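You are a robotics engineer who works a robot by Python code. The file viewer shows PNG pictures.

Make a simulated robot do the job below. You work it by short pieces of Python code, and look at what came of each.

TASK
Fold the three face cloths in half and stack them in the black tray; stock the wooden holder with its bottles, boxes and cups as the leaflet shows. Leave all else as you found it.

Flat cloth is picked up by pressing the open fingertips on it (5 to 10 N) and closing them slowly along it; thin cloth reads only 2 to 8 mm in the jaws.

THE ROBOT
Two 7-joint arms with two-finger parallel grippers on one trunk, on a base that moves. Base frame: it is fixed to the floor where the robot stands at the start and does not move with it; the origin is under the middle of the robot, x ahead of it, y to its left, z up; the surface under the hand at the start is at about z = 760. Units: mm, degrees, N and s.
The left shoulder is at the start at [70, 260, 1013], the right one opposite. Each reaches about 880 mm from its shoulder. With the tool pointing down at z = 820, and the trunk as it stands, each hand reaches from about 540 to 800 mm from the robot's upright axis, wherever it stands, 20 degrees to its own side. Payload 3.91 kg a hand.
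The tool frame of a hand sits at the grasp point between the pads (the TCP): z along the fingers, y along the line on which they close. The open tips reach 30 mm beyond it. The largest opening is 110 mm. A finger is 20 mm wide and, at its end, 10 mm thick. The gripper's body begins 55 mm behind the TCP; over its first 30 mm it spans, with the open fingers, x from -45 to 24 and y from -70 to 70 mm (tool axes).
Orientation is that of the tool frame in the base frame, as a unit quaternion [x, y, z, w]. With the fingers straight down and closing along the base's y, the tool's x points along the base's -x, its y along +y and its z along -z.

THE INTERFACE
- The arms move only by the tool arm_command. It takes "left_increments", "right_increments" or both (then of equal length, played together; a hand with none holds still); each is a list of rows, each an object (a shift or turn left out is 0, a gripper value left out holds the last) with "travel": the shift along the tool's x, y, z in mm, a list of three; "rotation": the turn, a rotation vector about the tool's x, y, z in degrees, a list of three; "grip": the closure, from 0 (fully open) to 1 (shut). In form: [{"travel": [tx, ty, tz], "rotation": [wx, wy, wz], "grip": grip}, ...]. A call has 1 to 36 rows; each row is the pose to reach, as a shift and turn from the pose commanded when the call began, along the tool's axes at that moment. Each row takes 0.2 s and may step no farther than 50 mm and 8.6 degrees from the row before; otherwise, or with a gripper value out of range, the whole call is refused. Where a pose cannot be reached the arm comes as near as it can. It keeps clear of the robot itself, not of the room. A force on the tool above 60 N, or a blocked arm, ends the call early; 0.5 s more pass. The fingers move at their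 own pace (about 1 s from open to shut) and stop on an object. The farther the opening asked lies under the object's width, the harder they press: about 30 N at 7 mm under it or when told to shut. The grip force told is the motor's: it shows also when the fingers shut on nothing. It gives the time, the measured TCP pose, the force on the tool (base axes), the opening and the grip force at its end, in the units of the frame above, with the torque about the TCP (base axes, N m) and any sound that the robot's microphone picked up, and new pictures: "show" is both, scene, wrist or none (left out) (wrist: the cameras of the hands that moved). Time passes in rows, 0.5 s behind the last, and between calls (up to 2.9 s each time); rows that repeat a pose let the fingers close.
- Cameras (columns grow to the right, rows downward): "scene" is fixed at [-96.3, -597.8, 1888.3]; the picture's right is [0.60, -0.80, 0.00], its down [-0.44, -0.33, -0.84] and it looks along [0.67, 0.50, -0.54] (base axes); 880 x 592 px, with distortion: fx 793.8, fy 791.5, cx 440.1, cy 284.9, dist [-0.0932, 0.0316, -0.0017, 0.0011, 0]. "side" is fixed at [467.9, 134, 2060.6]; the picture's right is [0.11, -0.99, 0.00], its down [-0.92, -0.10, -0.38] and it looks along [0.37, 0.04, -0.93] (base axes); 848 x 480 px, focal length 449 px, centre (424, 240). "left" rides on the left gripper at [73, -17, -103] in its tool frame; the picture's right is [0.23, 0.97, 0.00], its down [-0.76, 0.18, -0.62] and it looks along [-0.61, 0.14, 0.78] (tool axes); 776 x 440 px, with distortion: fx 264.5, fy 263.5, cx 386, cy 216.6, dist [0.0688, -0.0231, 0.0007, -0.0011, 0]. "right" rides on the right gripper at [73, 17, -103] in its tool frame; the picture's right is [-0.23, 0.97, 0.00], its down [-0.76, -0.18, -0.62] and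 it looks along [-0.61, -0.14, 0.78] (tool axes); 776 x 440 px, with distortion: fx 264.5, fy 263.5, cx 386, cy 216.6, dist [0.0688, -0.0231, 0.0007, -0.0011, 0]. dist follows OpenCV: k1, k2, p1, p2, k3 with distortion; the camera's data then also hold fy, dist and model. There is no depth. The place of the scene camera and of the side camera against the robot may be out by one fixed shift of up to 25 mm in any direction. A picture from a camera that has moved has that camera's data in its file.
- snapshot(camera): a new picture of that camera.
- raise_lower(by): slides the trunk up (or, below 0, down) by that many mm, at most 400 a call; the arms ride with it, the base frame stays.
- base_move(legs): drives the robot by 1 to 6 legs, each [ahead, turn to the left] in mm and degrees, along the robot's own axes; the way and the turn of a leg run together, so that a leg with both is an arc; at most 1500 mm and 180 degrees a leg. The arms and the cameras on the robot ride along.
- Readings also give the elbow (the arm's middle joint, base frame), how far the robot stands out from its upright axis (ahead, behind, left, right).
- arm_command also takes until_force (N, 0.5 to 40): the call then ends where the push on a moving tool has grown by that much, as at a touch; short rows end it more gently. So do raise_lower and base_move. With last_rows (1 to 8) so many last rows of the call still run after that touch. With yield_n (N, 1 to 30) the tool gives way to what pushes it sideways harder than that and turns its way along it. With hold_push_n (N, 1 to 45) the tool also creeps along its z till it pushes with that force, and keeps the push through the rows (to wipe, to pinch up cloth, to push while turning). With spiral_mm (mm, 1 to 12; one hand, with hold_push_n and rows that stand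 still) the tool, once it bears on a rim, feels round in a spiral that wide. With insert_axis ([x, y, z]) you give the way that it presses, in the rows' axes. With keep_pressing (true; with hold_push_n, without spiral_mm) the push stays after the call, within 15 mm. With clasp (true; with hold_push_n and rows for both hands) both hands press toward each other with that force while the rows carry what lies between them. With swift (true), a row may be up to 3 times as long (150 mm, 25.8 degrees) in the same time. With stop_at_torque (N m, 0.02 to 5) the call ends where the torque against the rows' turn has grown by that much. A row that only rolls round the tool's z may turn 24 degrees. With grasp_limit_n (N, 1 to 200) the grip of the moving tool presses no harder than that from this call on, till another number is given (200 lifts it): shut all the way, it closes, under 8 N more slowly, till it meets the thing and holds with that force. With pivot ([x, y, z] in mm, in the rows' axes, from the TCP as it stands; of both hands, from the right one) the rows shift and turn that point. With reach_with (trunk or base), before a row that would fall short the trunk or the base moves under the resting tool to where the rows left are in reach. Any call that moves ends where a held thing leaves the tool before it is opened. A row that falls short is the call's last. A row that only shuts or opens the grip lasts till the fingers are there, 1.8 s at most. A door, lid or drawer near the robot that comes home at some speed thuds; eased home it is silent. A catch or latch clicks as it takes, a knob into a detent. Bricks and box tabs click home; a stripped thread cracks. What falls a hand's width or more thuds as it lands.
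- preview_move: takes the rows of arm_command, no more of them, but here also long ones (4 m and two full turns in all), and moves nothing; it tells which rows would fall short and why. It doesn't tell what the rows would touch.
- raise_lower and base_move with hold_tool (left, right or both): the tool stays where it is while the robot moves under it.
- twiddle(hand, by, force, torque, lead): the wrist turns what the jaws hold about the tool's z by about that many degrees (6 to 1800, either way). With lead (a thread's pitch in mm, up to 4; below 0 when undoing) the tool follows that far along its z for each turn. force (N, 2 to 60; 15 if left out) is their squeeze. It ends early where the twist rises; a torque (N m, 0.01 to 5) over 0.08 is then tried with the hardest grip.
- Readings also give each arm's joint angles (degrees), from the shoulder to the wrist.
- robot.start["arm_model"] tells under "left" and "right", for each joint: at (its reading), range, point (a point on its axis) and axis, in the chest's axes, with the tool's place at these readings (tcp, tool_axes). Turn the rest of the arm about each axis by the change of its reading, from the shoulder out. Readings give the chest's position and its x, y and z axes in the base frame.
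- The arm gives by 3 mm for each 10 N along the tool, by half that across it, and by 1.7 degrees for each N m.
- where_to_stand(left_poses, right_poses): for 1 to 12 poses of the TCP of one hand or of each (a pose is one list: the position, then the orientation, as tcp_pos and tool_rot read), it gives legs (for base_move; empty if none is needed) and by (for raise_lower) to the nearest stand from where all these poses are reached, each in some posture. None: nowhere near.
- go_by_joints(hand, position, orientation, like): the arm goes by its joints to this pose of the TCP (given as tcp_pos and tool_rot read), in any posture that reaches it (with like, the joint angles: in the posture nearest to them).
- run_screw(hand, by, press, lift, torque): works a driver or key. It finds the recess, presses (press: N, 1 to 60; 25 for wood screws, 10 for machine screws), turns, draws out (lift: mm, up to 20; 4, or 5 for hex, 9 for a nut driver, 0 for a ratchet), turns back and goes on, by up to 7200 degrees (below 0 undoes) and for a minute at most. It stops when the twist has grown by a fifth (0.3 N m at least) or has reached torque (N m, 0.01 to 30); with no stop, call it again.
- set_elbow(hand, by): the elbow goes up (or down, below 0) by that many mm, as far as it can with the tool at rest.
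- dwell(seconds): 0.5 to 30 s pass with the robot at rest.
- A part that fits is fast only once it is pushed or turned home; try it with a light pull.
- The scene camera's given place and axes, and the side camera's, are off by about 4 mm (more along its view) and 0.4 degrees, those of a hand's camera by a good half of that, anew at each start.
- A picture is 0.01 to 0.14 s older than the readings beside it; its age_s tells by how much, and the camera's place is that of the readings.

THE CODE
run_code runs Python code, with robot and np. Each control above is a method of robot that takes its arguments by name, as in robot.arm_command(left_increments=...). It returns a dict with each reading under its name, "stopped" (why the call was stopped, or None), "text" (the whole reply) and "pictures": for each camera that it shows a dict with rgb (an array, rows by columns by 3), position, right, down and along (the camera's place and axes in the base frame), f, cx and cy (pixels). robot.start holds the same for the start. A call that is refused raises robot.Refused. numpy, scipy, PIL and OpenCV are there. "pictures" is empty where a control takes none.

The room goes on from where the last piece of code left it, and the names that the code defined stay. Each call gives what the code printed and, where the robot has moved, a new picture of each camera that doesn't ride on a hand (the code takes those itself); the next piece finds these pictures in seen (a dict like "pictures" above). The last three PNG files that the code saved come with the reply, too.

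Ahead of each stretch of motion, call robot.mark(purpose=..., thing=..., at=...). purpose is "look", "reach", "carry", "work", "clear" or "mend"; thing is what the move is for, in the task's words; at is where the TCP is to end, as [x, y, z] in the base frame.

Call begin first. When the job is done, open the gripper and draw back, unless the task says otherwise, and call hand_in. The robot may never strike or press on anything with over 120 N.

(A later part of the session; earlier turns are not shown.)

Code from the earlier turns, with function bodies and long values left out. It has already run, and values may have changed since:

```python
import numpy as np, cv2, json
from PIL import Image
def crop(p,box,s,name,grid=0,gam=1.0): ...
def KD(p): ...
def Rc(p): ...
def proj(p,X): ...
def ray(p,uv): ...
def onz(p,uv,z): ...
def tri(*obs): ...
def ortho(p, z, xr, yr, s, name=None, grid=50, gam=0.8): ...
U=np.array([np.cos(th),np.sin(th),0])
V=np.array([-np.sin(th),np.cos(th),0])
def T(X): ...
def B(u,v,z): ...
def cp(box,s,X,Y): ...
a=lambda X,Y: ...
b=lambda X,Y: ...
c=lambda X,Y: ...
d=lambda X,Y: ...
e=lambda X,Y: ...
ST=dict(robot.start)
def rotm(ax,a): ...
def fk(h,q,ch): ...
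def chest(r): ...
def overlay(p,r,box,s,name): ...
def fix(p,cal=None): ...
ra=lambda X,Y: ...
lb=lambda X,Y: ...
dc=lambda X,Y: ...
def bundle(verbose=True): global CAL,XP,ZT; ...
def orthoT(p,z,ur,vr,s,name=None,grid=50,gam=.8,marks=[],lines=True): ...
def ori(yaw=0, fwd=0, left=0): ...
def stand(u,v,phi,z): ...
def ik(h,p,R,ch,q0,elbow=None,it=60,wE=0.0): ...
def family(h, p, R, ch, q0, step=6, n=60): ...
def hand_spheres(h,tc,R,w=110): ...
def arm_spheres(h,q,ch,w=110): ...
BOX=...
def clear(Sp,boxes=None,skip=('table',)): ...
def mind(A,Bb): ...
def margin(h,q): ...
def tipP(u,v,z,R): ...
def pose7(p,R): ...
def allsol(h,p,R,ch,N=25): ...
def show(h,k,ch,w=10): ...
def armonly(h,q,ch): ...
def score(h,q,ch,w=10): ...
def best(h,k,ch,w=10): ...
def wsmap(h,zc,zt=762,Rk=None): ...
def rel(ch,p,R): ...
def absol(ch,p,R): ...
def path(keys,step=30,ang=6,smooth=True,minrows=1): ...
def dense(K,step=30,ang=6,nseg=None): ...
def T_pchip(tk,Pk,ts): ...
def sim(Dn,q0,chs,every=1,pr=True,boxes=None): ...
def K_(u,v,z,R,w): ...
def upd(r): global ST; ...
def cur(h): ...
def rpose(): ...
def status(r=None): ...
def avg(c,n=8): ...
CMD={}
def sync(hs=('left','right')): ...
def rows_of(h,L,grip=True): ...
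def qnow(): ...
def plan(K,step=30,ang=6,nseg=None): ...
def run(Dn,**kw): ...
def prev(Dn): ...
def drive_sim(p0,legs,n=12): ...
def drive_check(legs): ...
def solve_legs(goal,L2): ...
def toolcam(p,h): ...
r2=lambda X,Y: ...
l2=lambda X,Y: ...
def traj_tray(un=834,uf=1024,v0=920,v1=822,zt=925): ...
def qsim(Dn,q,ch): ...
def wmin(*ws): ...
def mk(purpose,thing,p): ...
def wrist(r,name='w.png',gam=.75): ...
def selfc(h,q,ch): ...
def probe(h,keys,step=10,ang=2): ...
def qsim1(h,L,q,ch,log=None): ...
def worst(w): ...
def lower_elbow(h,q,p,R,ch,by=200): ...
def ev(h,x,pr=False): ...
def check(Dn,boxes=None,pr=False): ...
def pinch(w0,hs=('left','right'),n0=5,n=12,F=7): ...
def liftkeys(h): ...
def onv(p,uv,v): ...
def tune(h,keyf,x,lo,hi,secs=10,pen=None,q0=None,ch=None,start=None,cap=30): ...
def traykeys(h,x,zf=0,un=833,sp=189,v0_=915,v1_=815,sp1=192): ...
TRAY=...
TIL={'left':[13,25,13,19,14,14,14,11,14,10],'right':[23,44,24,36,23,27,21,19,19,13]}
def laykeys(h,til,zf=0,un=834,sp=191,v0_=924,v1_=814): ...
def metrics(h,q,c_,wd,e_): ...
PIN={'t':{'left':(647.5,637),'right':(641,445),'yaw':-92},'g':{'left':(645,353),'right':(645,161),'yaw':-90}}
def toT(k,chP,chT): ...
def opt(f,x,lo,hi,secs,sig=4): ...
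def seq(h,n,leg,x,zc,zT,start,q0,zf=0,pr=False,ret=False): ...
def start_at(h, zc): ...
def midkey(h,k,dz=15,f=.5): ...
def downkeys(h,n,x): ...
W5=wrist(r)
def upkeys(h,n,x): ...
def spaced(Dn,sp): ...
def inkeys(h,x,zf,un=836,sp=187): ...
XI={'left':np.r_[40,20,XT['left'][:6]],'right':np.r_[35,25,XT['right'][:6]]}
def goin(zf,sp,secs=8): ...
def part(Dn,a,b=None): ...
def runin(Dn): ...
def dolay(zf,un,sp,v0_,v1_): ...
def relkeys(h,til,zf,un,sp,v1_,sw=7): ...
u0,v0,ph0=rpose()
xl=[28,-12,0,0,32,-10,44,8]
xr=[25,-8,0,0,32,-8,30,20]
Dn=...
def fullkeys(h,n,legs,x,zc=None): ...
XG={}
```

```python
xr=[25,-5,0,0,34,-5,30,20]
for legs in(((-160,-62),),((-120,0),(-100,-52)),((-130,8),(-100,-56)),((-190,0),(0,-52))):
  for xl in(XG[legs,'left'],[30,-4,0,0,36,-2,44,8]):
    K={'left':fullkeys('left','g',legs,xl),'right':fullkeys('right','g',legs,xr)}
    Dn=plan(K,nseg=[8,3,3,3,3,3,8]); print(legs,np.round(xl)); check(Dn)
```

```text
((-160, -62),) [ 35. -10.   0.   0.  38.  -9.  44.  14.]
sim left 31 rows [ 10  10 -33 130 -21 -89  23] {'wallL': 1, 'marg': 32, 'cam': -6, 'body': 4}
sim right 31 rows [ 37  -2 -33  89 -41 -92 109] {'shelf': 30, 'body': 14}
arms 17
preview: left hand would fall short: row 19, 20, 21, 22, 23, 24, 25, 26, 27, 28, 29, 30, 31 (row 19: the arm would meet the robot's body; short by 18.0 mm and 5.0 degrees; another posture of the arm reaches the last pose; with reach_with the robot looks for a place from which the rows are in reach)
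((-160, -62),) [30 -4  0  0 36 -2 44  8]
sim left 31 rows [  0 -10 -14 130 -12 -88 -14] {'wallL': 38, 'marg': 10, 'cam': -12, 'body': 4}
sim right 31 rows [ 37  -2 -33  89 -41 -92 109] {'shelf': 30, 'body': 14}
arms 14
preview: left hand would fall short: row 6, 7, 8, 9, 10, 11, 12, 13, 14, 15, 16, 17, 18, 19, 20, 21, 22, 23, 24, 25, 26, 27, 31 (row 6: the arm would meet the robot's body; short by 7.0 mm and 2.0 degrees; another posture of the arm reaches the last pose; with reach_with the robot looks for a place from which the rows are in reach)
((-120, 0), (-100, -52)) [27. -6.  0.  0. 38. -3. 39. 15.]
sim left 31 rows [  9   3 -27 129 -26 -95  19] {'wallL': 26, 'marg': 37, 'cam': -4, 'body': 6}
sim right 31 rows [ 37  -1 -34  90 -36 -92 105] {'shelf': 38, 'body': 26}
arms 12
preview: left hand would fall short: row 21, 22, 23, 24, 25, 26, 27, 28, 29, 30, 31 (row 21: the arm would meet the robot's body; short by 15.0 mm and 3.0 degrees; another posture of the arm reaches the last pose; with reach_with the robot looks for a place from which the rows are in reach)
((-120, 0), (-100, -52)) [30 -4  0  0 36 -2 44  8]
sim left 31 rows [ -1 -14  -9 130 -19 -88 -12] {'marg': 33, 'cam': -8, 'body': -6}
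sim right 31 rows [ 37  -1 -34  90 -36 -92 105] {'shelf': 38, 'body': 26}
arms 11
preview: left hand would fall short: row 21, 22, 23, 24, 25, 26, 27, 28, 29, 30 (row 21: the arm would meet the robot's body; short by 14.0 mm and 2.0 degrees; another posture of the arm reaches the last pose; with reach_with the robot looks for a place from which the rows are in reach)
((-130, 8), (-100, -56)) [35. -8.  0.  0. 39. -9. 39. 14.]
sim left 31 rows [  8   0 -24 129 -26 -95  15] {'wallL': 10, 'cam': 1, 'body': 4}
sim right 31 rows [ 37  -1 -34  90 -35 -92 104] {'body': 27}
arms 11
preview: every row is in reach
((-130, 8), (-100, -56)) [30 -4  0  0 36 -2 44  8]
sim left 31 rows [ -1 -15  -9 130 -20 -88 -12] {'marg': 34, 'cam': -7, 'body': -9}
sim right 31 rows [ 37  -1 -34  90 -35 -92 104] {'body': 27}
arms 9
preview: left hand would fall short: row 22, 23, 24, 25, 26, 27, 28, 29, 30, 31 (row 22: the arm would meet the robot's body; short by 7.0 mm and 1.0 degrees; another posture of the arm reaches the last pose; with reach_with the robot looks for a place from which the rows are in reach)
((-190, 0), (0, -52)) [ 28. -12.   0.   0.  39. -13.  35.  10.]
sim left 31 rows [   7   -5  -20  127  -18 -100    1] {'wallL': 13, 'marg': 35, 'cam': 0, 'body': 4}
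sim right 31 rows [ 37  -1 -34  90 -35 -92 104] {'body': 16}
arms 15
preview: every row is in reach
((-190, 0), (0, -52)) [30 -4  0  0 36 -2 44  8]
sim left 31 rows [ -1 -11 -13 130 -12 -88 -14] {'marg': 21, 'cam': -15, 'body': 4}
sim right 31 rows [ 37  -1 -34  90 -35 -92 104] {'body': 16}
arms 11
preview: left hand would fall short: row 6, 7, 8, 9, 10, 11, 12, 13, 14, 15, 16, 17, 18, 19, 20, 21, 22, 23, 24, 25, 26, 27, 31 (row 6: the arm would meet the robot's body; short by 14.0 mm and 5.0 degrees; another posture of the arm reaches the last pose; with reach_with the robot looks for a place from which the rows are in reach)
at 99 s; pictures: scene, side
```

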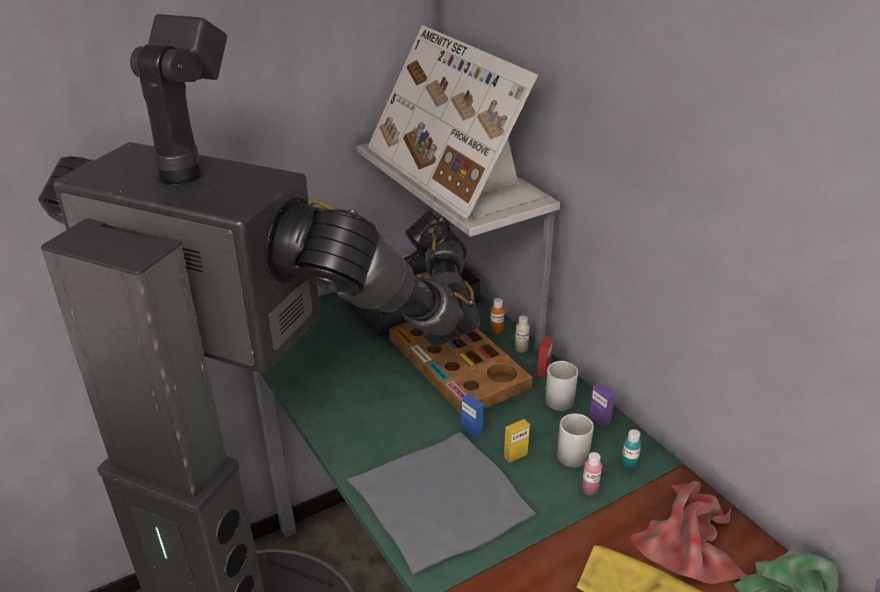

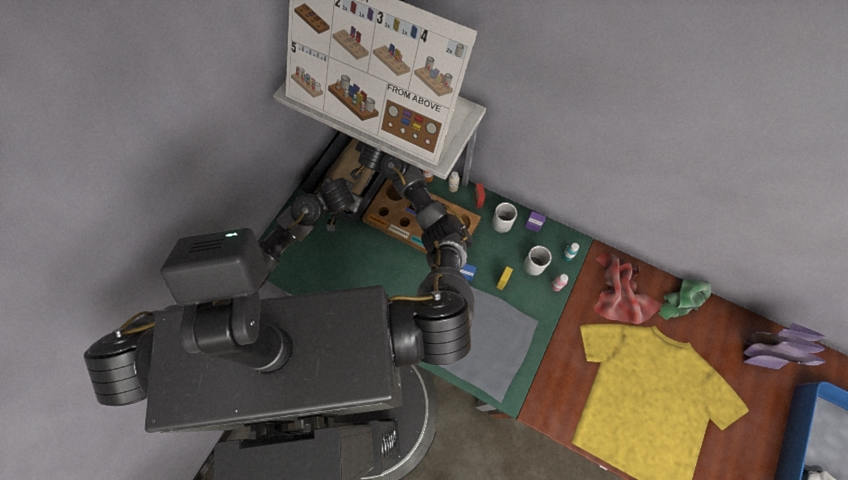

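```python
legs=((-130,8),(-100,-56)); xl=XG[legs,'left']; K={}
for h,x in(('left',xl),('right',xr)):
    k=fullkeys(h,'g',legs,x)[0]; k=(k[0]-30*V-20*U,k[1],k[2]); K[h]=[midkey(h,k,18,.35),k]
Dn=plan(K,step=32,ang=7)
if check(Dn,TRAY):
    mk('reach','grey face cloth',tipP(645,161,763,ori()))
    r=run(Dn); drive_check(legs)
```

```text
sim left 8 rows [ 22   9 -50 111 -40 -97  13] {'wallL': 20, 'cam': 29, 'body': 33, 'rimN': 34.0, 'rimR': 36.0}
sim right 8 rows [ 10  -1 -13 112 -28 -98 118] {'shelf': 28, 'rimR': 30.0, 'holder': 39.0}
arms 13
preview: every row is in reach
t 100.7 stopped None robot (np.float64(320.6), np.float64(520.4), 35.8) trunk 1281.4 out [550.0, 280.0, 370.0, 320.0]
  left tcp [668.7 818.3 869.7] tip [682.9 828.4 845.3] z [ 0.47  0.34 -0.81] w 55.1 gf 0.1 F [ 0.1 -0.1  0.3] q [ 22  10 -50 111 -39 -97  12] E [331. 896. 939.] wallL 18.0
  right tcp [815.3 692.3 872.3] tip [825.6 700.1 845.2] z [ 0.34  0.26 -0.9 ] w 55.3 gf 0.1 F [-0.1  0.9  0.8] q [ 10  -1 -13 111 -28 -97 117] E [599. 412. 914.] shelf 79.0
  >> ["left joints allow a turn about the tool's z of: [200.0, -210.0]", "right joints allow a turn about the tool's z of: [100.0, -100.0]"]
end [128.3 411.1 -12.2] {'lwallL': 22.0, 'ltable': 65.0, 'lthings': 87.0, 'rshelf': 86.0, 'rleaf': 109.0, 'rtable': 70.0, 'rthings': -23.0}
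at 101 s; pictures: scene, side
```

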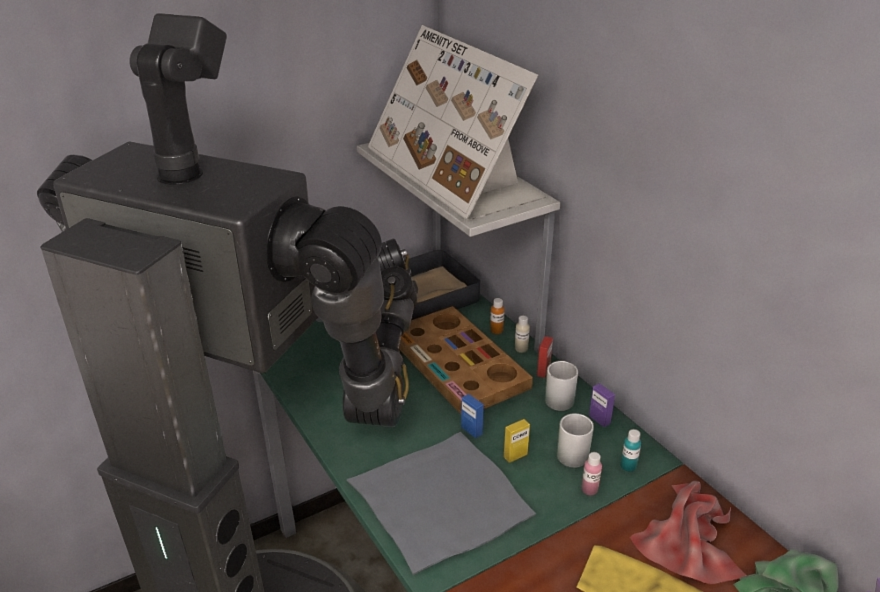

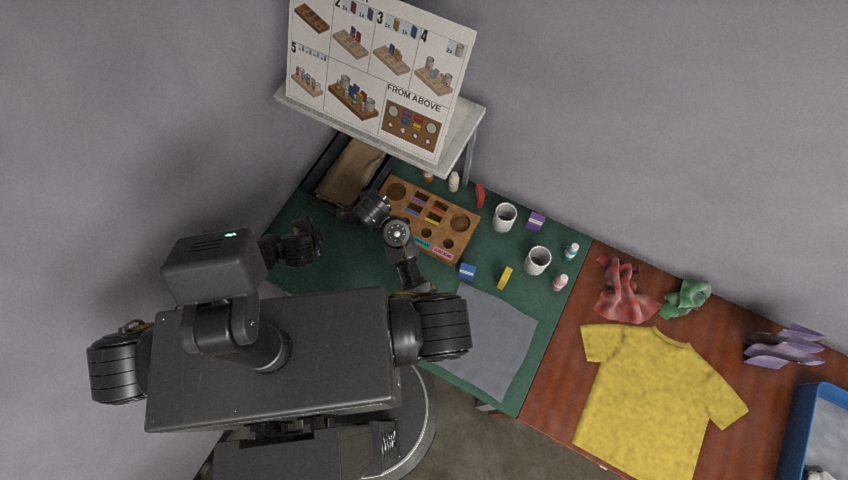

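```python
ITEMS={'blue':([782,355,760],[812,408,842]),'yellow':([803,265,760],[855,290,842]),'cup1':([965,322,760],[1035,392,848]),'cup2':([885,182,760],[955,252,848]),
 'purple':([1020,243,760],[1050,295,842]),'red':([1010,437,760],[1065,482,842]),'teal':([977,120,760],[1010,153,850]),'pink':([873,115,760],[906,148,850]),'white':([1025,532,760],[1058,565,850]),'orange':([1018,620,760],[1050,652,850])}
def drive_check(legs,boxes=None):
    q=qnow(); zc=ST['chest position'][2]; w={}; bx={k:BOX[k] for k in BOX if k not in('things','tab2')}; bx.update(TRAY); bx.update(ITEMS); bx.update(boxes or {})
    for s_ in drive_sim(rpose(),legs):
        ch=stand(*s_,zc)
        for h in q:
            for k_,v_ in clear(arm_spheres(h,q[h],ch,ST[h+'_gripper_width']),bx,skip=()).items(): w[h[0]+':'+k_]=min(w.get(h[0]+':'+k_,1e9),v_)
    print('end',np.round(s_,1),{k:v for k,v in w.items() if v<60}); return min(w.values())>12
if drive_check(legs):
    r=upd(robot.base_move(legs=[list(l) for l in legs])); sync(); status()
    S7=avg('scene',8); D7=avg('side',8)
    A=[orthoT(p,778,(760,1110),(740,1000),2.2,gam=.6) for p in(S7,D7)]
    Image.fromarray(np.hstack(A)).save('a.png')
    Dn=plan({'left':downkeys('left','g',xl),'right':downkeys('right','g',xr)},step=22,ang=6)
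    if check(Dn,ITEMS):
        r=run(Dn,show='wrist'); W4=wrist(r)
```

```text
end [128.3 411.1 -12.2] {'l:wallL': 22.0, 'r:rimN': 55.0, 'r:rimR': 53.0, 'r:holder': 40.0, 'r:blue': 43.0}
t 104.8 stopped None robot (np.float64(124.9), np.float64(408.7), -11.8) trunk 1281.4 out [550.0, 280.0, 370.0, 320.0]
  left tcp [583.9 355.3 869.5] tip [600.9 351.7 845.1] z [ 0.57 -0.12 -0.81] w 55.1 gf 0.1 F [ 0.1 -0.3  0.3] q [ 22  10 -50 111 -39 -97  12] E [413. 656. 939.] wallL 267.0
  right tcp [590.6 162.2 872.1] tip [603.3 159.8 845. ] z [ 0.42 -0.08 -0.9 ] w 55.3 gf 0.1 F [0.9 0.7 0.6] q [ 10   0 -14 111 -27 -97 118] E [238. 130. 915.] shelf 391.0
sim left 7 rows [  24  -13  -10   75  -37 -103  -27] {'marg': 39, 'cam': 1, 'body': 2}
sim right 7 rows [  26   -8   -5   74  -24 -102  110] {'body': 26}
arms 46
preview: every row is in reach
t 107.8 stopped None robot (np.float64(124.9), np.float64(408.7), -11.8) trunk 1281.9 out [620.0, 280.0, 330.0, 320.0]
  left tcp [644.7 353.  797.1] tip [644.8 353.  767.1] z [ 0.  0. -1.] w 55.1 gf 0.1 F [ 0.2 -0.3  0.1] q [  23  -10  -24   78    4 -102  -56] E [399. 540. 951.] shelf 237.0
  right tcp [645.  161.4 797. ] tip [645.  161.4 767. ] z [ 0.  0. -1.] w 55.3 gf 0.0 F [-0.2 -0.3 -0.3] q [  26   -8   -5   74  -23 -102  109] E [340. 153. 959.] shelf 364.0
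  >> ["left joints allow a turn about the tool's z of: [0.0, -30.0]", "right joints allow a turn about the tool's z of: [140.0, -150.0]"]
at 108 s; pictures: scene, side, a.png, w.png
```

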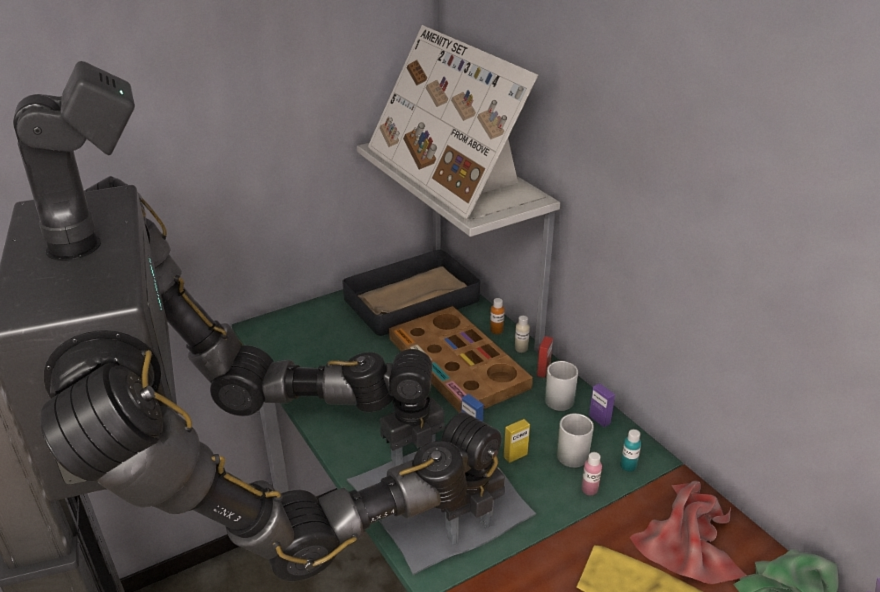

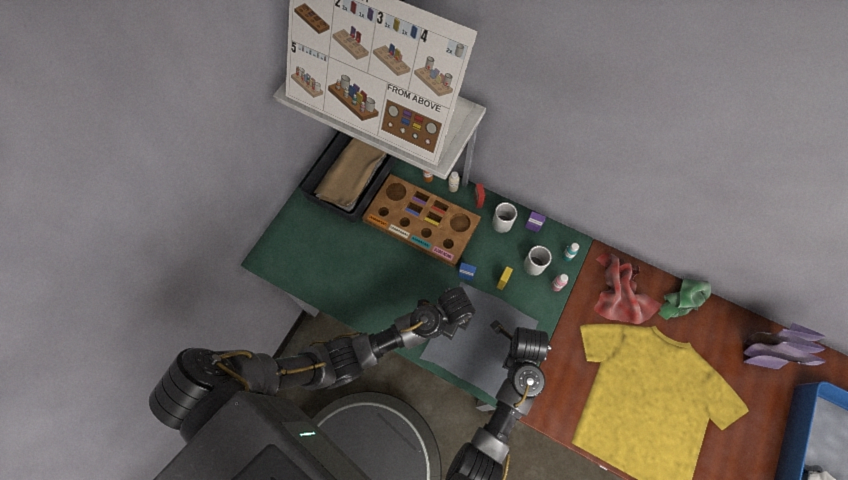

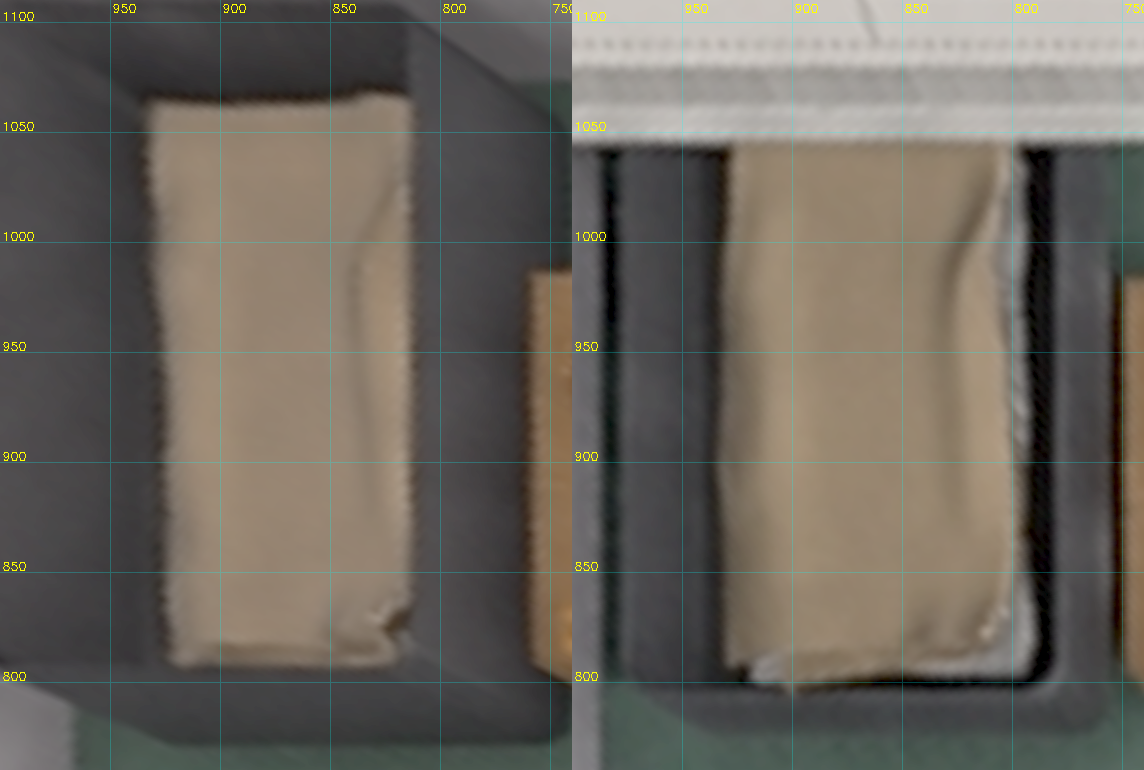

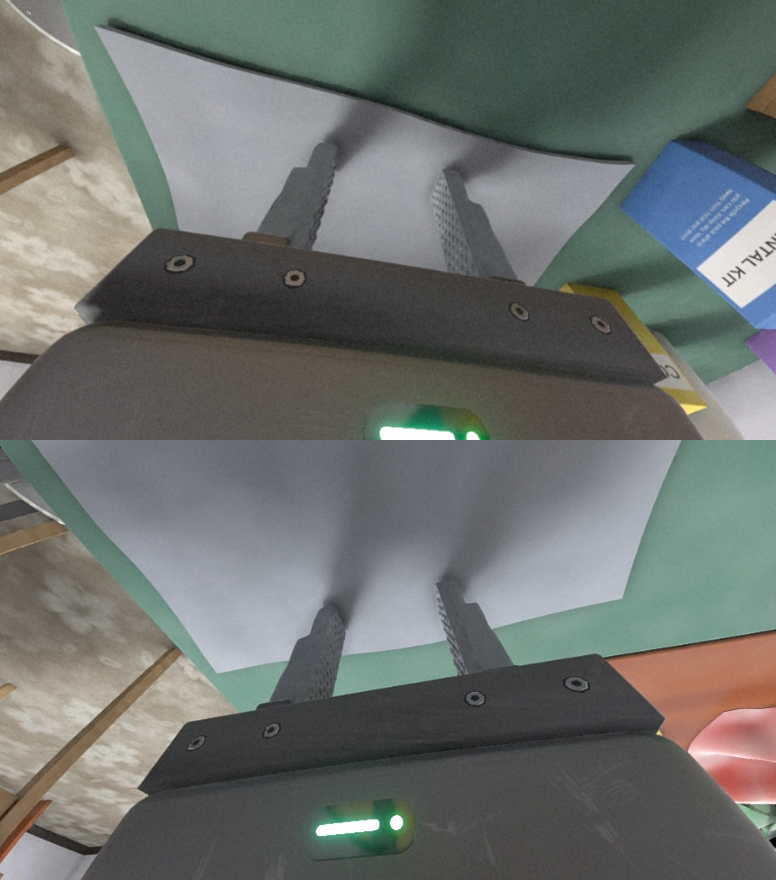

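```python
print('tan after pinch',[T(onz(fix(W5['left']),uv,763)) for uv in((159,39),(612,167))],[T(onz(fix(W5['right']),uv,763)) for uv in((234,232),(585,171))])
WG=W4
for h,uvs in(('left',[(95,27),(634,164)]),('right',[(217,232),(623,158)])):
    print(h,[T(onz(fix(W4[h]),uv,763)) for uv in uvs])
def pinch(w0,hs=('left','right'),n0=4,F=7):
    ws=[w0]*n0+list(np.linspace(w0,14,10)[1:])+[0,0,0]
    Dn={h:[(CMD[h][0],CMD[h][1],w) for w in ws] for h in hs}
    return run(Dn,hold_push_n=F,show='wrist')
mk('work','grey face cloth',tipP(645,161,763,ori()))
r=pinch(55); W5=wrist(r)
```

```text
tan after pinch [array([545.6, 677.2, 763. ]), array([766.5, 662.1, 763. ])] [array([529.3, 429.7, 763. ]), array([748.4, 418. , 763. ])]
left [array([517.2, 388.3, 763. ]), array([777.8, 386.3, 763. ])]
right [array([518.6, 141.3, 763. ]), array([773.2, 138.6, 763. ])]
    left off by [-1.7 -0.8 -3.3] 0.2
    right off by [-0.1  0.3 -3.8] 0.5
t 116.2 stopped None robot (np.float64(124.9), np.float64(408.7), -11.8) trunk 1282.0 out [620.0, 280.0, 330.0, 320.0]
  left tcp [643.3 352.2 793.7] tip [643.2 352.1 763.7] z [-0. -0. -1.] w 6.3 gf 10.0 F [-2.7  0.3  6.1] q [  23  -10  -24   77    3 -102  -56] E [398. 538. 951.] shelf 239.0
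  right tcp [644.9 161.3 793.2] tip [645.1 161.4 763.2] z [ 0.01  0.   -1.  ] w 4.4 gf 29.7 F [-1.1 -0.4  7.6] q [  26   -7   -6   73  -22 -100  109] E [339. 152. 958.] shelf 367.0
  >> ["left joints allow a turn about the tool's z of: [0.0, -30.0]", "right joints allow a turn about the tool's z of: [150.0, -330.0]"]
at 116 s; pictures: scene, side, w.png
```

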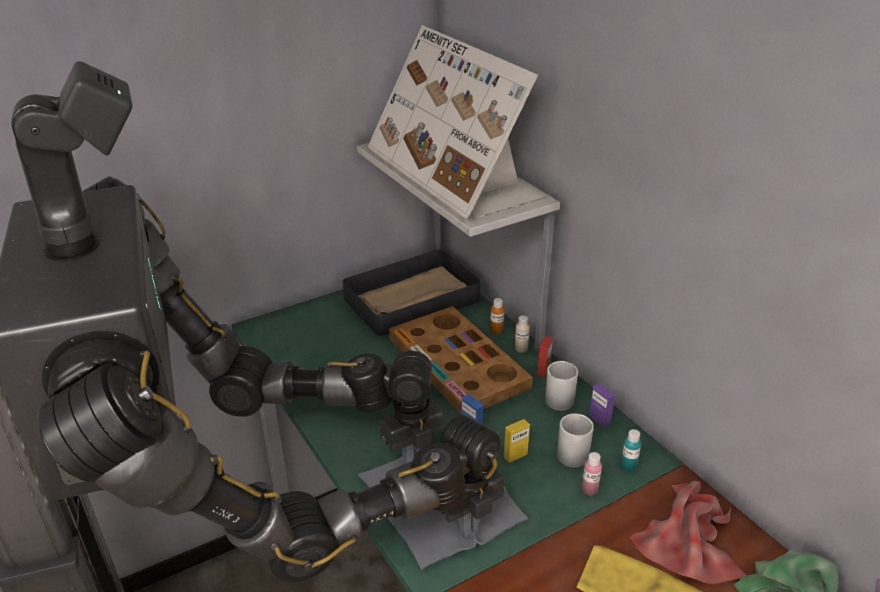

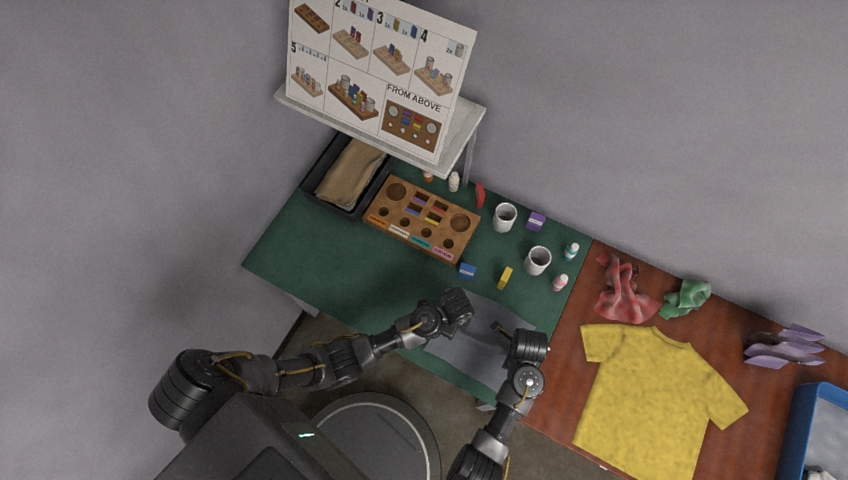

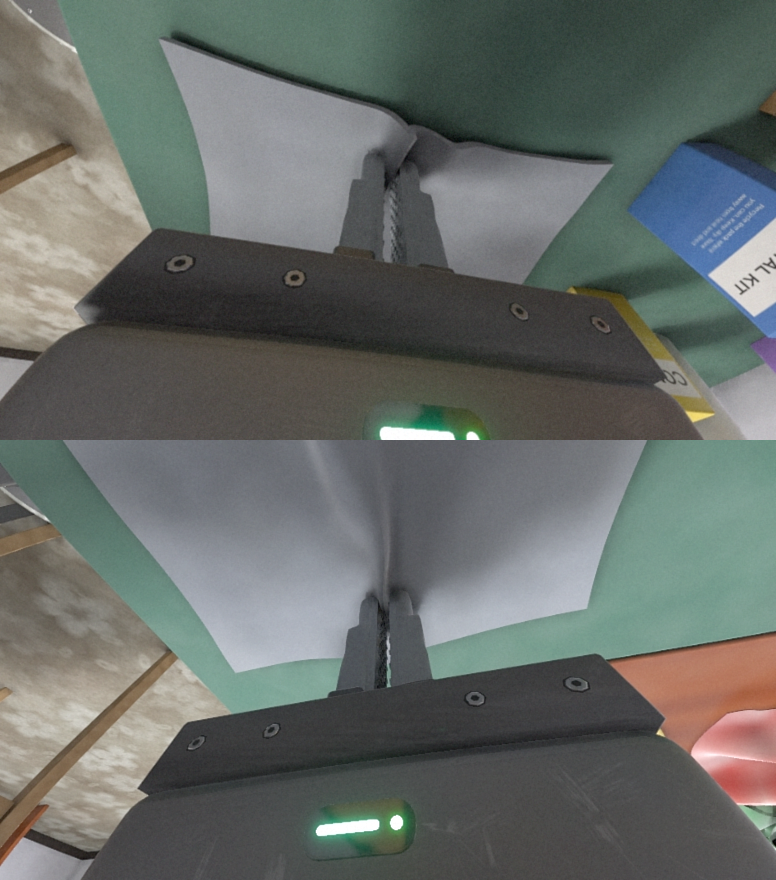

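```python
print([T(onz(fix(W5['left']),uv,763)) for uv in((160,39),(613,165))],[T(onz(fix(W5['right']),uv,763)) for uv in((235,232),(587,168))])
for xl_ in([0,0,0,0,39,-6],[0,0,0,0,40,-9],[0,0,0,0,43,-6]):
    Dn=plan({h:[(*CMD[h],0)]+upkeys(h,'g',x) for h,x in(('left',xl_),('right',[0,0,0,0,36,-5]))},nseg=[1,4,4,3])
    if check(Dn,ITEMS):
        r=run(Dn,show='wrist'); W6=wrist(r); break
```

```text
[array([541.6, 389.6, 763. ]), array([761.6, 383.6, 763. ])] [array([534.9, 142.2, 763. ]), array([754. , 138.5, 763. ])]
sim left 12 rows [ 35  14 -66 112   6 -99 -18] {'cam': 4, 'body': 9}
sim right 12 rows [ 17   4 -20 112 -23 -91 122] {'body': 28}
arms 44
preview: every row is in reach
    left off by [ 1.2  0.6 -3.3] 0.3
    right off by [ 0.8  0.4 -4.5] 0.3
t 119.3 stopped None robot (np.float64(124.9), np.float64(408.7), -11.8) trunk 1281.9 out [580.0, 280.0, 400.0, 350.0]
  left tcp [637.4 355.  919.9] tip [656.1 352.2 896.7] z [ 0.63 -0.09 -0.77] w 4.2 gf 30.2 F [ 0.2 -0.5 -0.1] q [ 34  14 -65 112   5 -98 -17] E [480. 669. 981.] wallL 259.0
  right tcp [638.2 165.3 919.7] tip [655.7 162.8 895.5] z [ 0.58 -0.08 -0.81] w 4.2 gf 30.1 F [1.7 1.7 0.9] q [ 17   5 -22 112 -20 -91 121] E [272.  90. 929.] shelf 355.0
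  >> ["left joints allow a turn about the tool's z of: [190.0, -220.0]", "right joints allow a turn about the tool's z of: [110.0, -330.0]"]
at 119 s; pictures: scene, side, w.png
```

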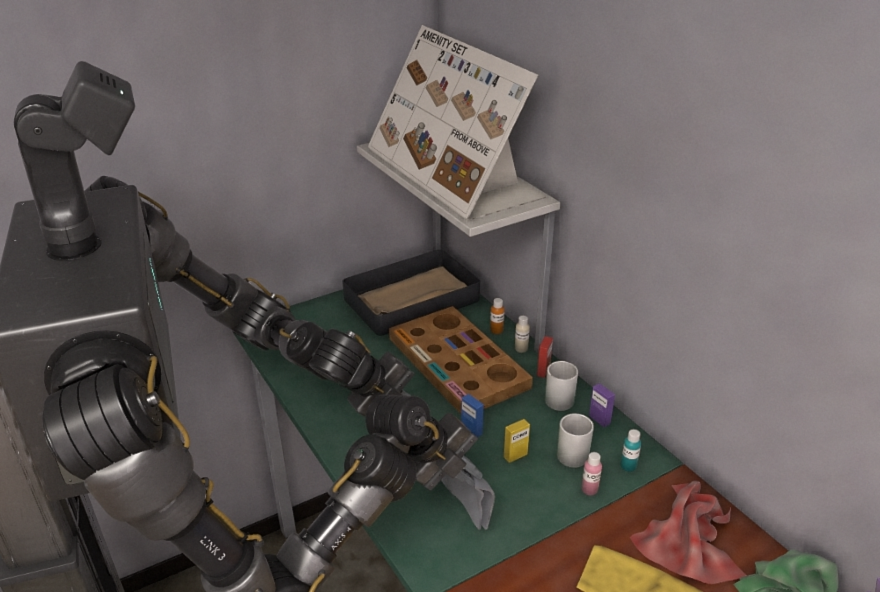

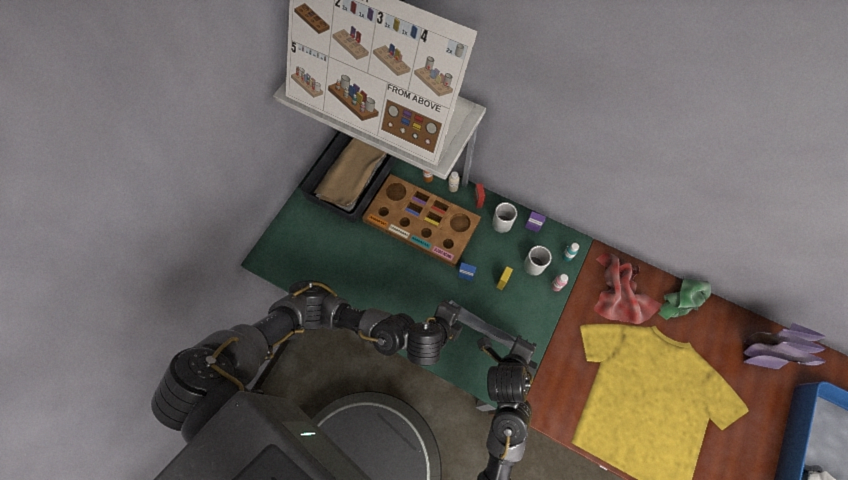

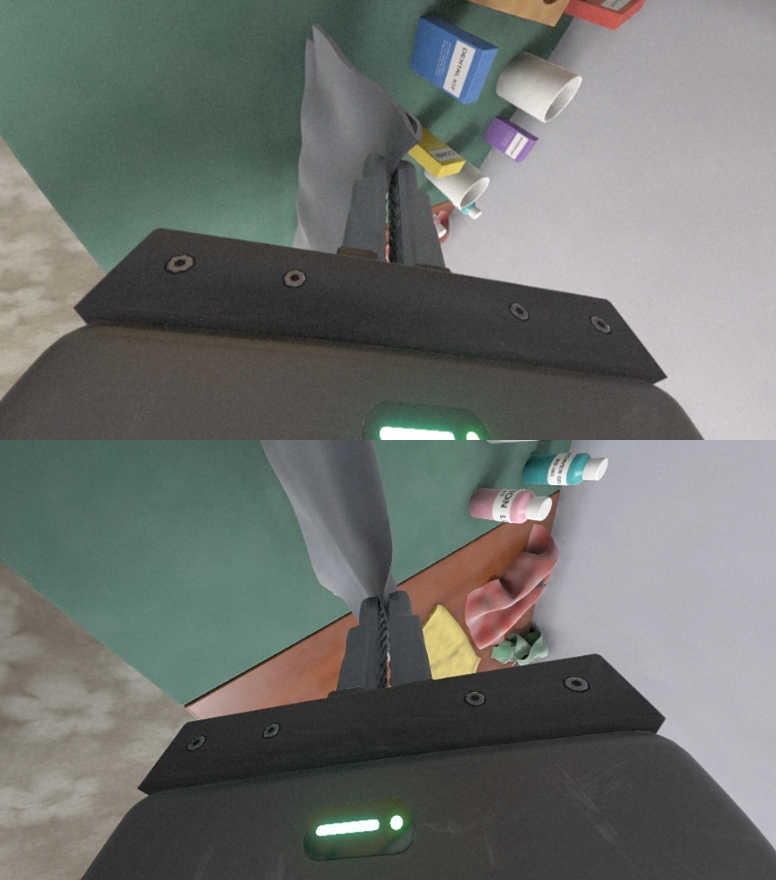

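```python
WG6={h:avg(h,4) for h in('left','right')}
lg=[[0,38],[110,3]]
if drive_check(lg):
    mk('carry','grey face cloth',tipP(1025,810,794,ori(0,20,13)))
    r=upd(robot.base_move(legs=lg)); sync(); status()
    chT=stand(320.5,521,35.7,ST['chest position'][2]); chn=chest(ST)
    MK={'left':K_(672,860,938,ori(0,44,8),0),'right':K_(859,860,932,ori(0,30,20),0)}
    Dn=spaced(plan({h:[toT(MK[h],chT,chn)] for h in MK},step=20,ang=5),187)
    if check(Dn,TRAY):
        r=run(Dn)
        for h in MK: print(h,T(fk(h,qnow()[h],chT)[0][3]),clear(arm_spheres(h,qnow()[h],chT,5),skip=('table','things','tab2')))
```

```text
end [222.3 459.8  29.2] {'l:wallL': 31.0}
t 124.7 stopped None robot (np.float64(227.9), np.float64(459.8), 29.0) trunk 1282.0 out [580.0, 280.0, 400.0, 340.0]
  left tcp [646.3 752.5 919.7] tip [662.3 762.8 896.6] z [ 0.54  0.34 -0.77] w 4.2 gf 30.2 F [ 0.2 -0.3 -0.2] q [ 35  14 -66 111   5 -98 -16] E [323. 890. 983.] wallL 30.0
  right tcp [770.9 609.6 920.4] tip [785.6 619.3 896.2] z [ 0.49  0.32 -0.81] w 4.2 gf 29.8 F [0.1 1.7 0.8] q [ 17   5 -21 112 -20 -91 120] E [540. 315. 928.] shelf 126.0
sim left 11 rows [ 10   9 -42 130  30 -88 -19] {'wallL': 31, 'cam': 6}
sim right 11 rows [ 36  -1 -33  92 -34 -94 102] {}
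arms 43
preview: every row is in reach
t 127.7 stopped None robot (np.float64(227.8), np.float64(459.8), 29.0) trunk 1281.9 out [650.0, 280.0, 380.0, 320.0]
  left tcp [593.3 755.  958.2] tip [614.5 756.4 937. ] z [ 0.7   0.04 -0.71] w 4.1 gf 30.0 F [ 4.8 -0.4 -0.8] q [ 10   9 -41 130  29 -88 -19] E [219. 799. 915.] wallL 113.0
  right tcp [782.  726.  956.2] tip [797.7 734.1 931.9] z [ 0.52  0.27 -0.81] w 4.1 gf 30.0 F [-4.2  2.   2.1] q [ 36  -1 -34  92 -32 -94 101] E [611. 407. 991.] shelf 114.0
  >> ["left joints allow a turn about the tool's z of: [150.0, -190.0]", "right joints allow a turn about the tool's z of: [160.0, -310.0]"]
left [274.9 856.6 915. ] {'shelf': 238.0, 'leaf': 258.0, 'wallL': 56.0, 'wallB': 410.0, 'post': 497.0, 'post2': 393.0}
right [710.8 513.  991.1] {'shelf': 51.0, 'leaf': 66.0, 'wallL': 102.0, 'wallB': 223.0, 'post': 274.0, 'post2': 217.0}
at 128 s; pictures: scene, side
```

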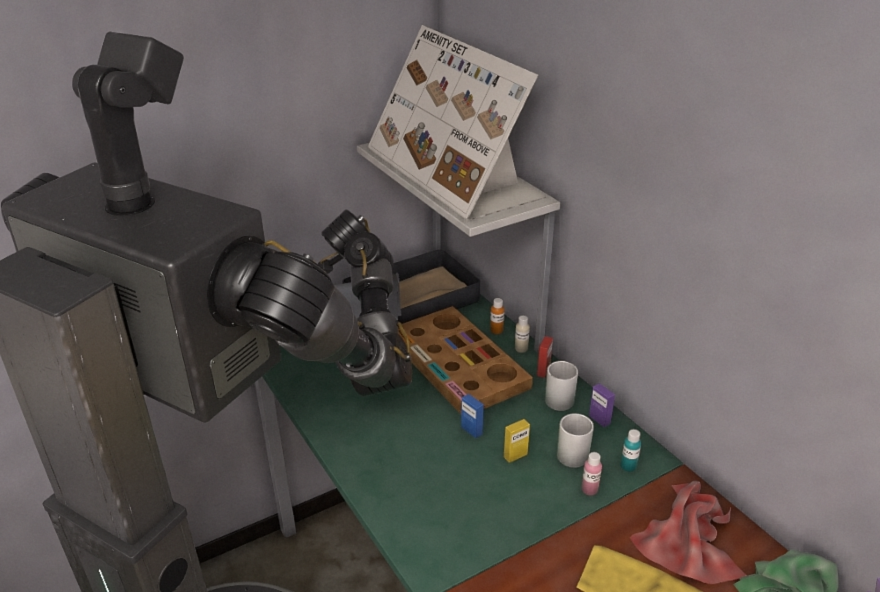

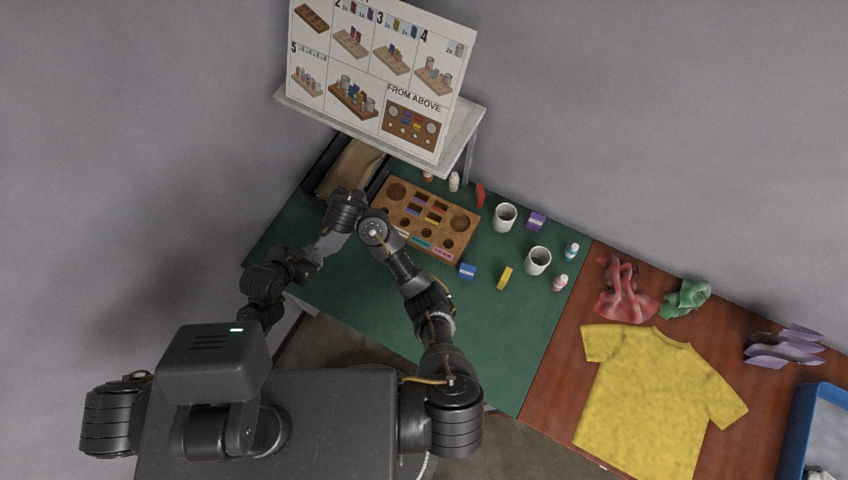

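```python
lg=[[111,6.7]]
if drive_check(lg):
    r=upd(robot.base_move(legs=lg)); sync(); status()
    ch=chest(ST); q=qnow()
    for qq in family('left',*cur('left'),ch,q['left'],step=14,n=8): print('   ',qq.round().astype(int),T(fk('left',qq,ch)[0][3]).round(),selfc('left',qq,ch))
    def in2(h,x,zf=14,un=834,sp=187): return traykeys(h,list(x)+[0,0],zf,un=un,sp=sp)[:3]
    XI2={}
    XI2['left']=tune('left',lambda x:in2('left',x),XI['left'][2:],[15,0,5,0,5,10],[42,28,30,28,20,26],secs=6,cap=22,pen=lambda x:.1*(x[2]+x[4]))
    XI2['right']=tune('right',lambda x:in2('right',x),XI['right'][2:],[15,15,15,15,15,30],[40,50,34,54,28,52],secs=6,cap=25,pen=lambda x:.1*(x[2]+x[4]))
    Dn=spaced(plan({h:in2(h,XI2[h]) for h in('left','right')},step=20,ang=5),187); check(Dn,TRAY)
```

```text
end [321.5 519.2  35.7] {'l:wallL': 58.0, 'r:shelf': 50.0}
t 132.7 stopped None robot (np.float64(319.5), np.float64(521.8), 35.4) trunk 1282.0 out [650.0, 280.0, 380.0, 330.0]
  left tcp [651.5 853.5 959.3] tip [672.4 857.2 938. ] z [ 0.69  0.12 -0.71] w 4.1 gf 29.8 F [ 4.4 -0.2 -0.9] q [ 10   9 -41 130  29 -88 -19] E [276. 853. 915.] wallL 59.0
  right tcp [842.7 846.9 957.4] tip [857.4 856.7 933.1] z [ 0.49  0.33 -0.81] w 4.1 gf 29.7 F [-4.4  1.5  2.1] q [ 36  -1 -34  92 -32 -94 101] E [710. 511. 992.] shelf 51.0
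    [ -1 -22  -1 129 -35 -88  -8] [325. 671. 930.] (-4, -39.0)
    [ -1 -16  -7 129 -25 -88  -9] [307. 697. 919.] (-4, -26.0)
    [  0 -11 -14 129 -14 -88 -12] [292. 726. 912.] (-4, -14.0)
    [  1  -5 -20 130  -3 -88 -14] [282. 756. 907.] (-4, -1.0)
    [  4   0 -27 130   8 -88 -16] [276. 788. 906.] (-4, 11.0)
    [  6   4 -34 129  18 -88 -18] [273. 821. 909.] (-4, 22.0)
    [ 10   9 -41 129  29 -88 -20] [275. 853. 915.] (-3, 32.0)
    [ 14  12 -48 129  39 -88 -21] [281. 883. 924.] (-3, 40.0)
    [ 19  15 -56 129  50 -89 -23] [291. 912. 936.] (-3, 47.0)
    [ 24  18 -64 129  60 -89 -25] [303. 938. 950.] (-3, 53.0)
    [ 29  20 -72 129  69 -89 -26] [319. 961. 967.] (-3, 59.0)
    [ 35  21 -80 129  79 -90 -28] [337. 981. 986.] (-3, 63.0)
left [41.  6. 23.  8. 18. 11.] {'shelf': 40, 'wallL': 27, 'cam': 22, 'body': 22} [ 39. -11. -35.  74.  32. -96. -31.]
right [26. 50. 20. 54. 19. 52.] {'shelf': 25} [ 49.   7. -28.  50. -34. -26.  98.]
sim left 15 rows [ 39 -11 -34  74  31 -96 -30] {'wallL': 27, 'cam': 19, 'body': 24}
sim right 15 rows [ 49   7 -27  50 -34 -27  97] {'shelf': 22}
arms 49
preview: every row is in reach
at 135 s; pictures: scene, side
```

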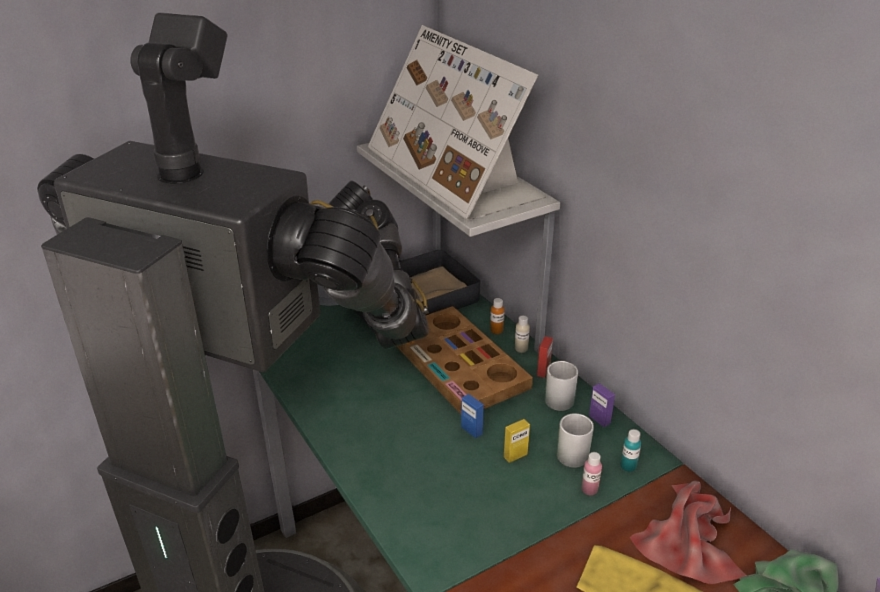

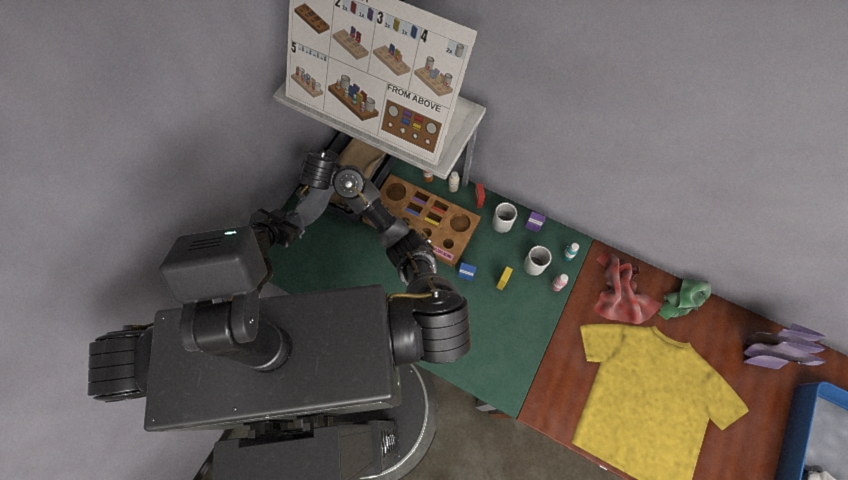

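```python
TIL['left']=np.array([16,12,15,12,14,12,14,11,14,10.])
Dt=plan({h:in2(h,XI2[h])+laykeys(h,TIL[h],14,835,188,913,809)+relkeys(h,TIL[h],14,835,188,807)[3:] for h in('left','right')},nseg=[3,4,2,2,2,2,2,1,1,1,2])
okk=check(Dt,TRAY)
if okk and check(Dn,TRAY):
    r=run(Dn,show='wrist'); W7=wrist(r,gam=.6)
```

```text
sim left 22 rows [ 36 -10 -62  77  44 -91 -17] {'wallL': 27, 'marg': 19, 'cam': 20, 'body': -9, 'rimN': 30.0, 'rimR': 9.0, 'holder': 37.0}
sim right 22 rows [ 43  15 -40  71 -33 -62 105] {'shelf': 9, 'leaf': 30, 'rimF': 39.0, 'rimR': 8.0}
arms 10
preview: left hand would fall short: row 15 (row 15: the arm would meet the robot's body; short by 23.0 mm and 0.0 degrees; the last pose is in reach with the trunk moved by 50.0 mm; with reach_with the robot looks for a place from which the rows are in reach)
at 135 s; pictures: scene, side
```

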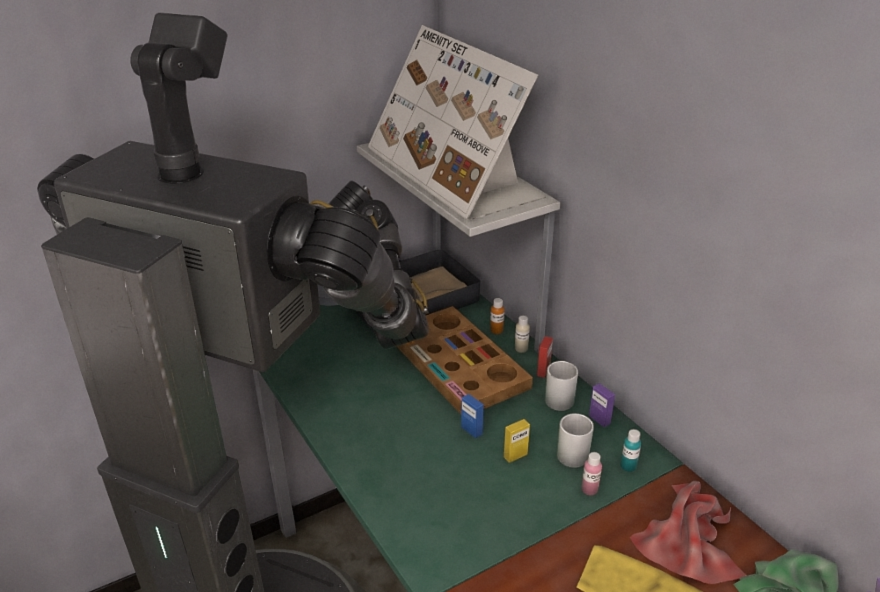

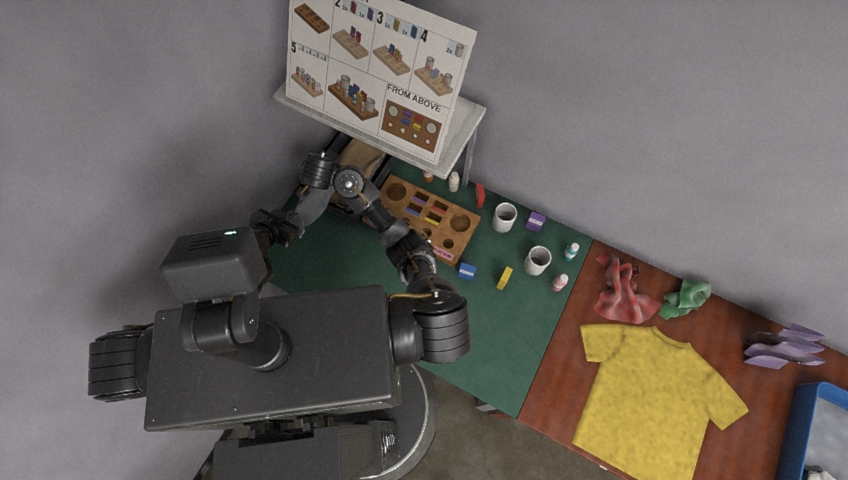

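```python
def allkeys(h,x,zf=14): return in2(h,x[:6],zf)+laykeys(h,x[6:],zf,835,188,913,809)
ch=chest(ST); q=qnow(); OPT={}
for h in('left','right'):
    ql,de=lower_elbow(h,q[h],*cur(h),ch); print(h,'lowered',de,ql.round())
    x0=np.r_[XI['left'][2:],13,25,13,19,14,14,14,11,14,10] if h=='left' else np.r_[XI2['right'],TIL['right']]
    lo=[15,0,5,0,5,5]+[5,5]*5 if h=='left' else [15,15,15,15,15,30]+[15]*8+[10,8]
    hi=[42,30,30,30,20,28]+[20,28,20,24,18,20,16,16,16,14] if h=='left' else [40,50,34,54,28,52]+[28,48,27,42,25,34,22,24,20,15]
    for nm,qq in(('asis',q[h]),('low',ql)):
        OPT[h,nm]=tune(h,lambda x:allkeys(h,x),x0,lo,hi,secs=9,cap=20,q0=qq,pen=lambda x:.01*np.sum(x))
```

```text
left lowered -9 [  3.  -2. -25. 130.   5. -88. -15.]
left [36. 14. 20. 27. 19.  5. 13. 15.  8.  9.  5.  5.  7.  7.  5. 14.] {'shelf': 26, 'wallL': 9, 'marg': 14, 'cam': 6, 'body': 6} [ 40. -22. -43.  47.  19. -87.  -8.]
left [28. 22. 13. 29. 11. 18. 15.  6.  5. 15.  5.  5.  5.  5.  5. 12.] {'shelf': 18, 'leaf': 31, 'wallL': 16, 'marg': 21, 'cam': 17, 'body': 14} [ 40. -19. -39.  49.  -5. -88.  11.]
right lowered -2 [ 36.   0. -39.  93. -13. -94.  87.]
right [24. 50. 15. 54. 22. 49. 26. 38. 22. 31. 25. 15. 18. 21. 20. 10.] {'shelf': 20, 'leaf': 42, 'wallB': 42} [ 52.   3. -32.  38. -31. -60.  90.]
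right [28. 42. 21. 46. 17. 48. 28. 30. 25. 25. 20. 15. 15. 16. 15. 10.] {'shelf': 20, 'leaf': 41} [ 52.  -1. -19.  33. -22. -64.  71.]
at 135 s; pictures: none, as the robot has not moved
```

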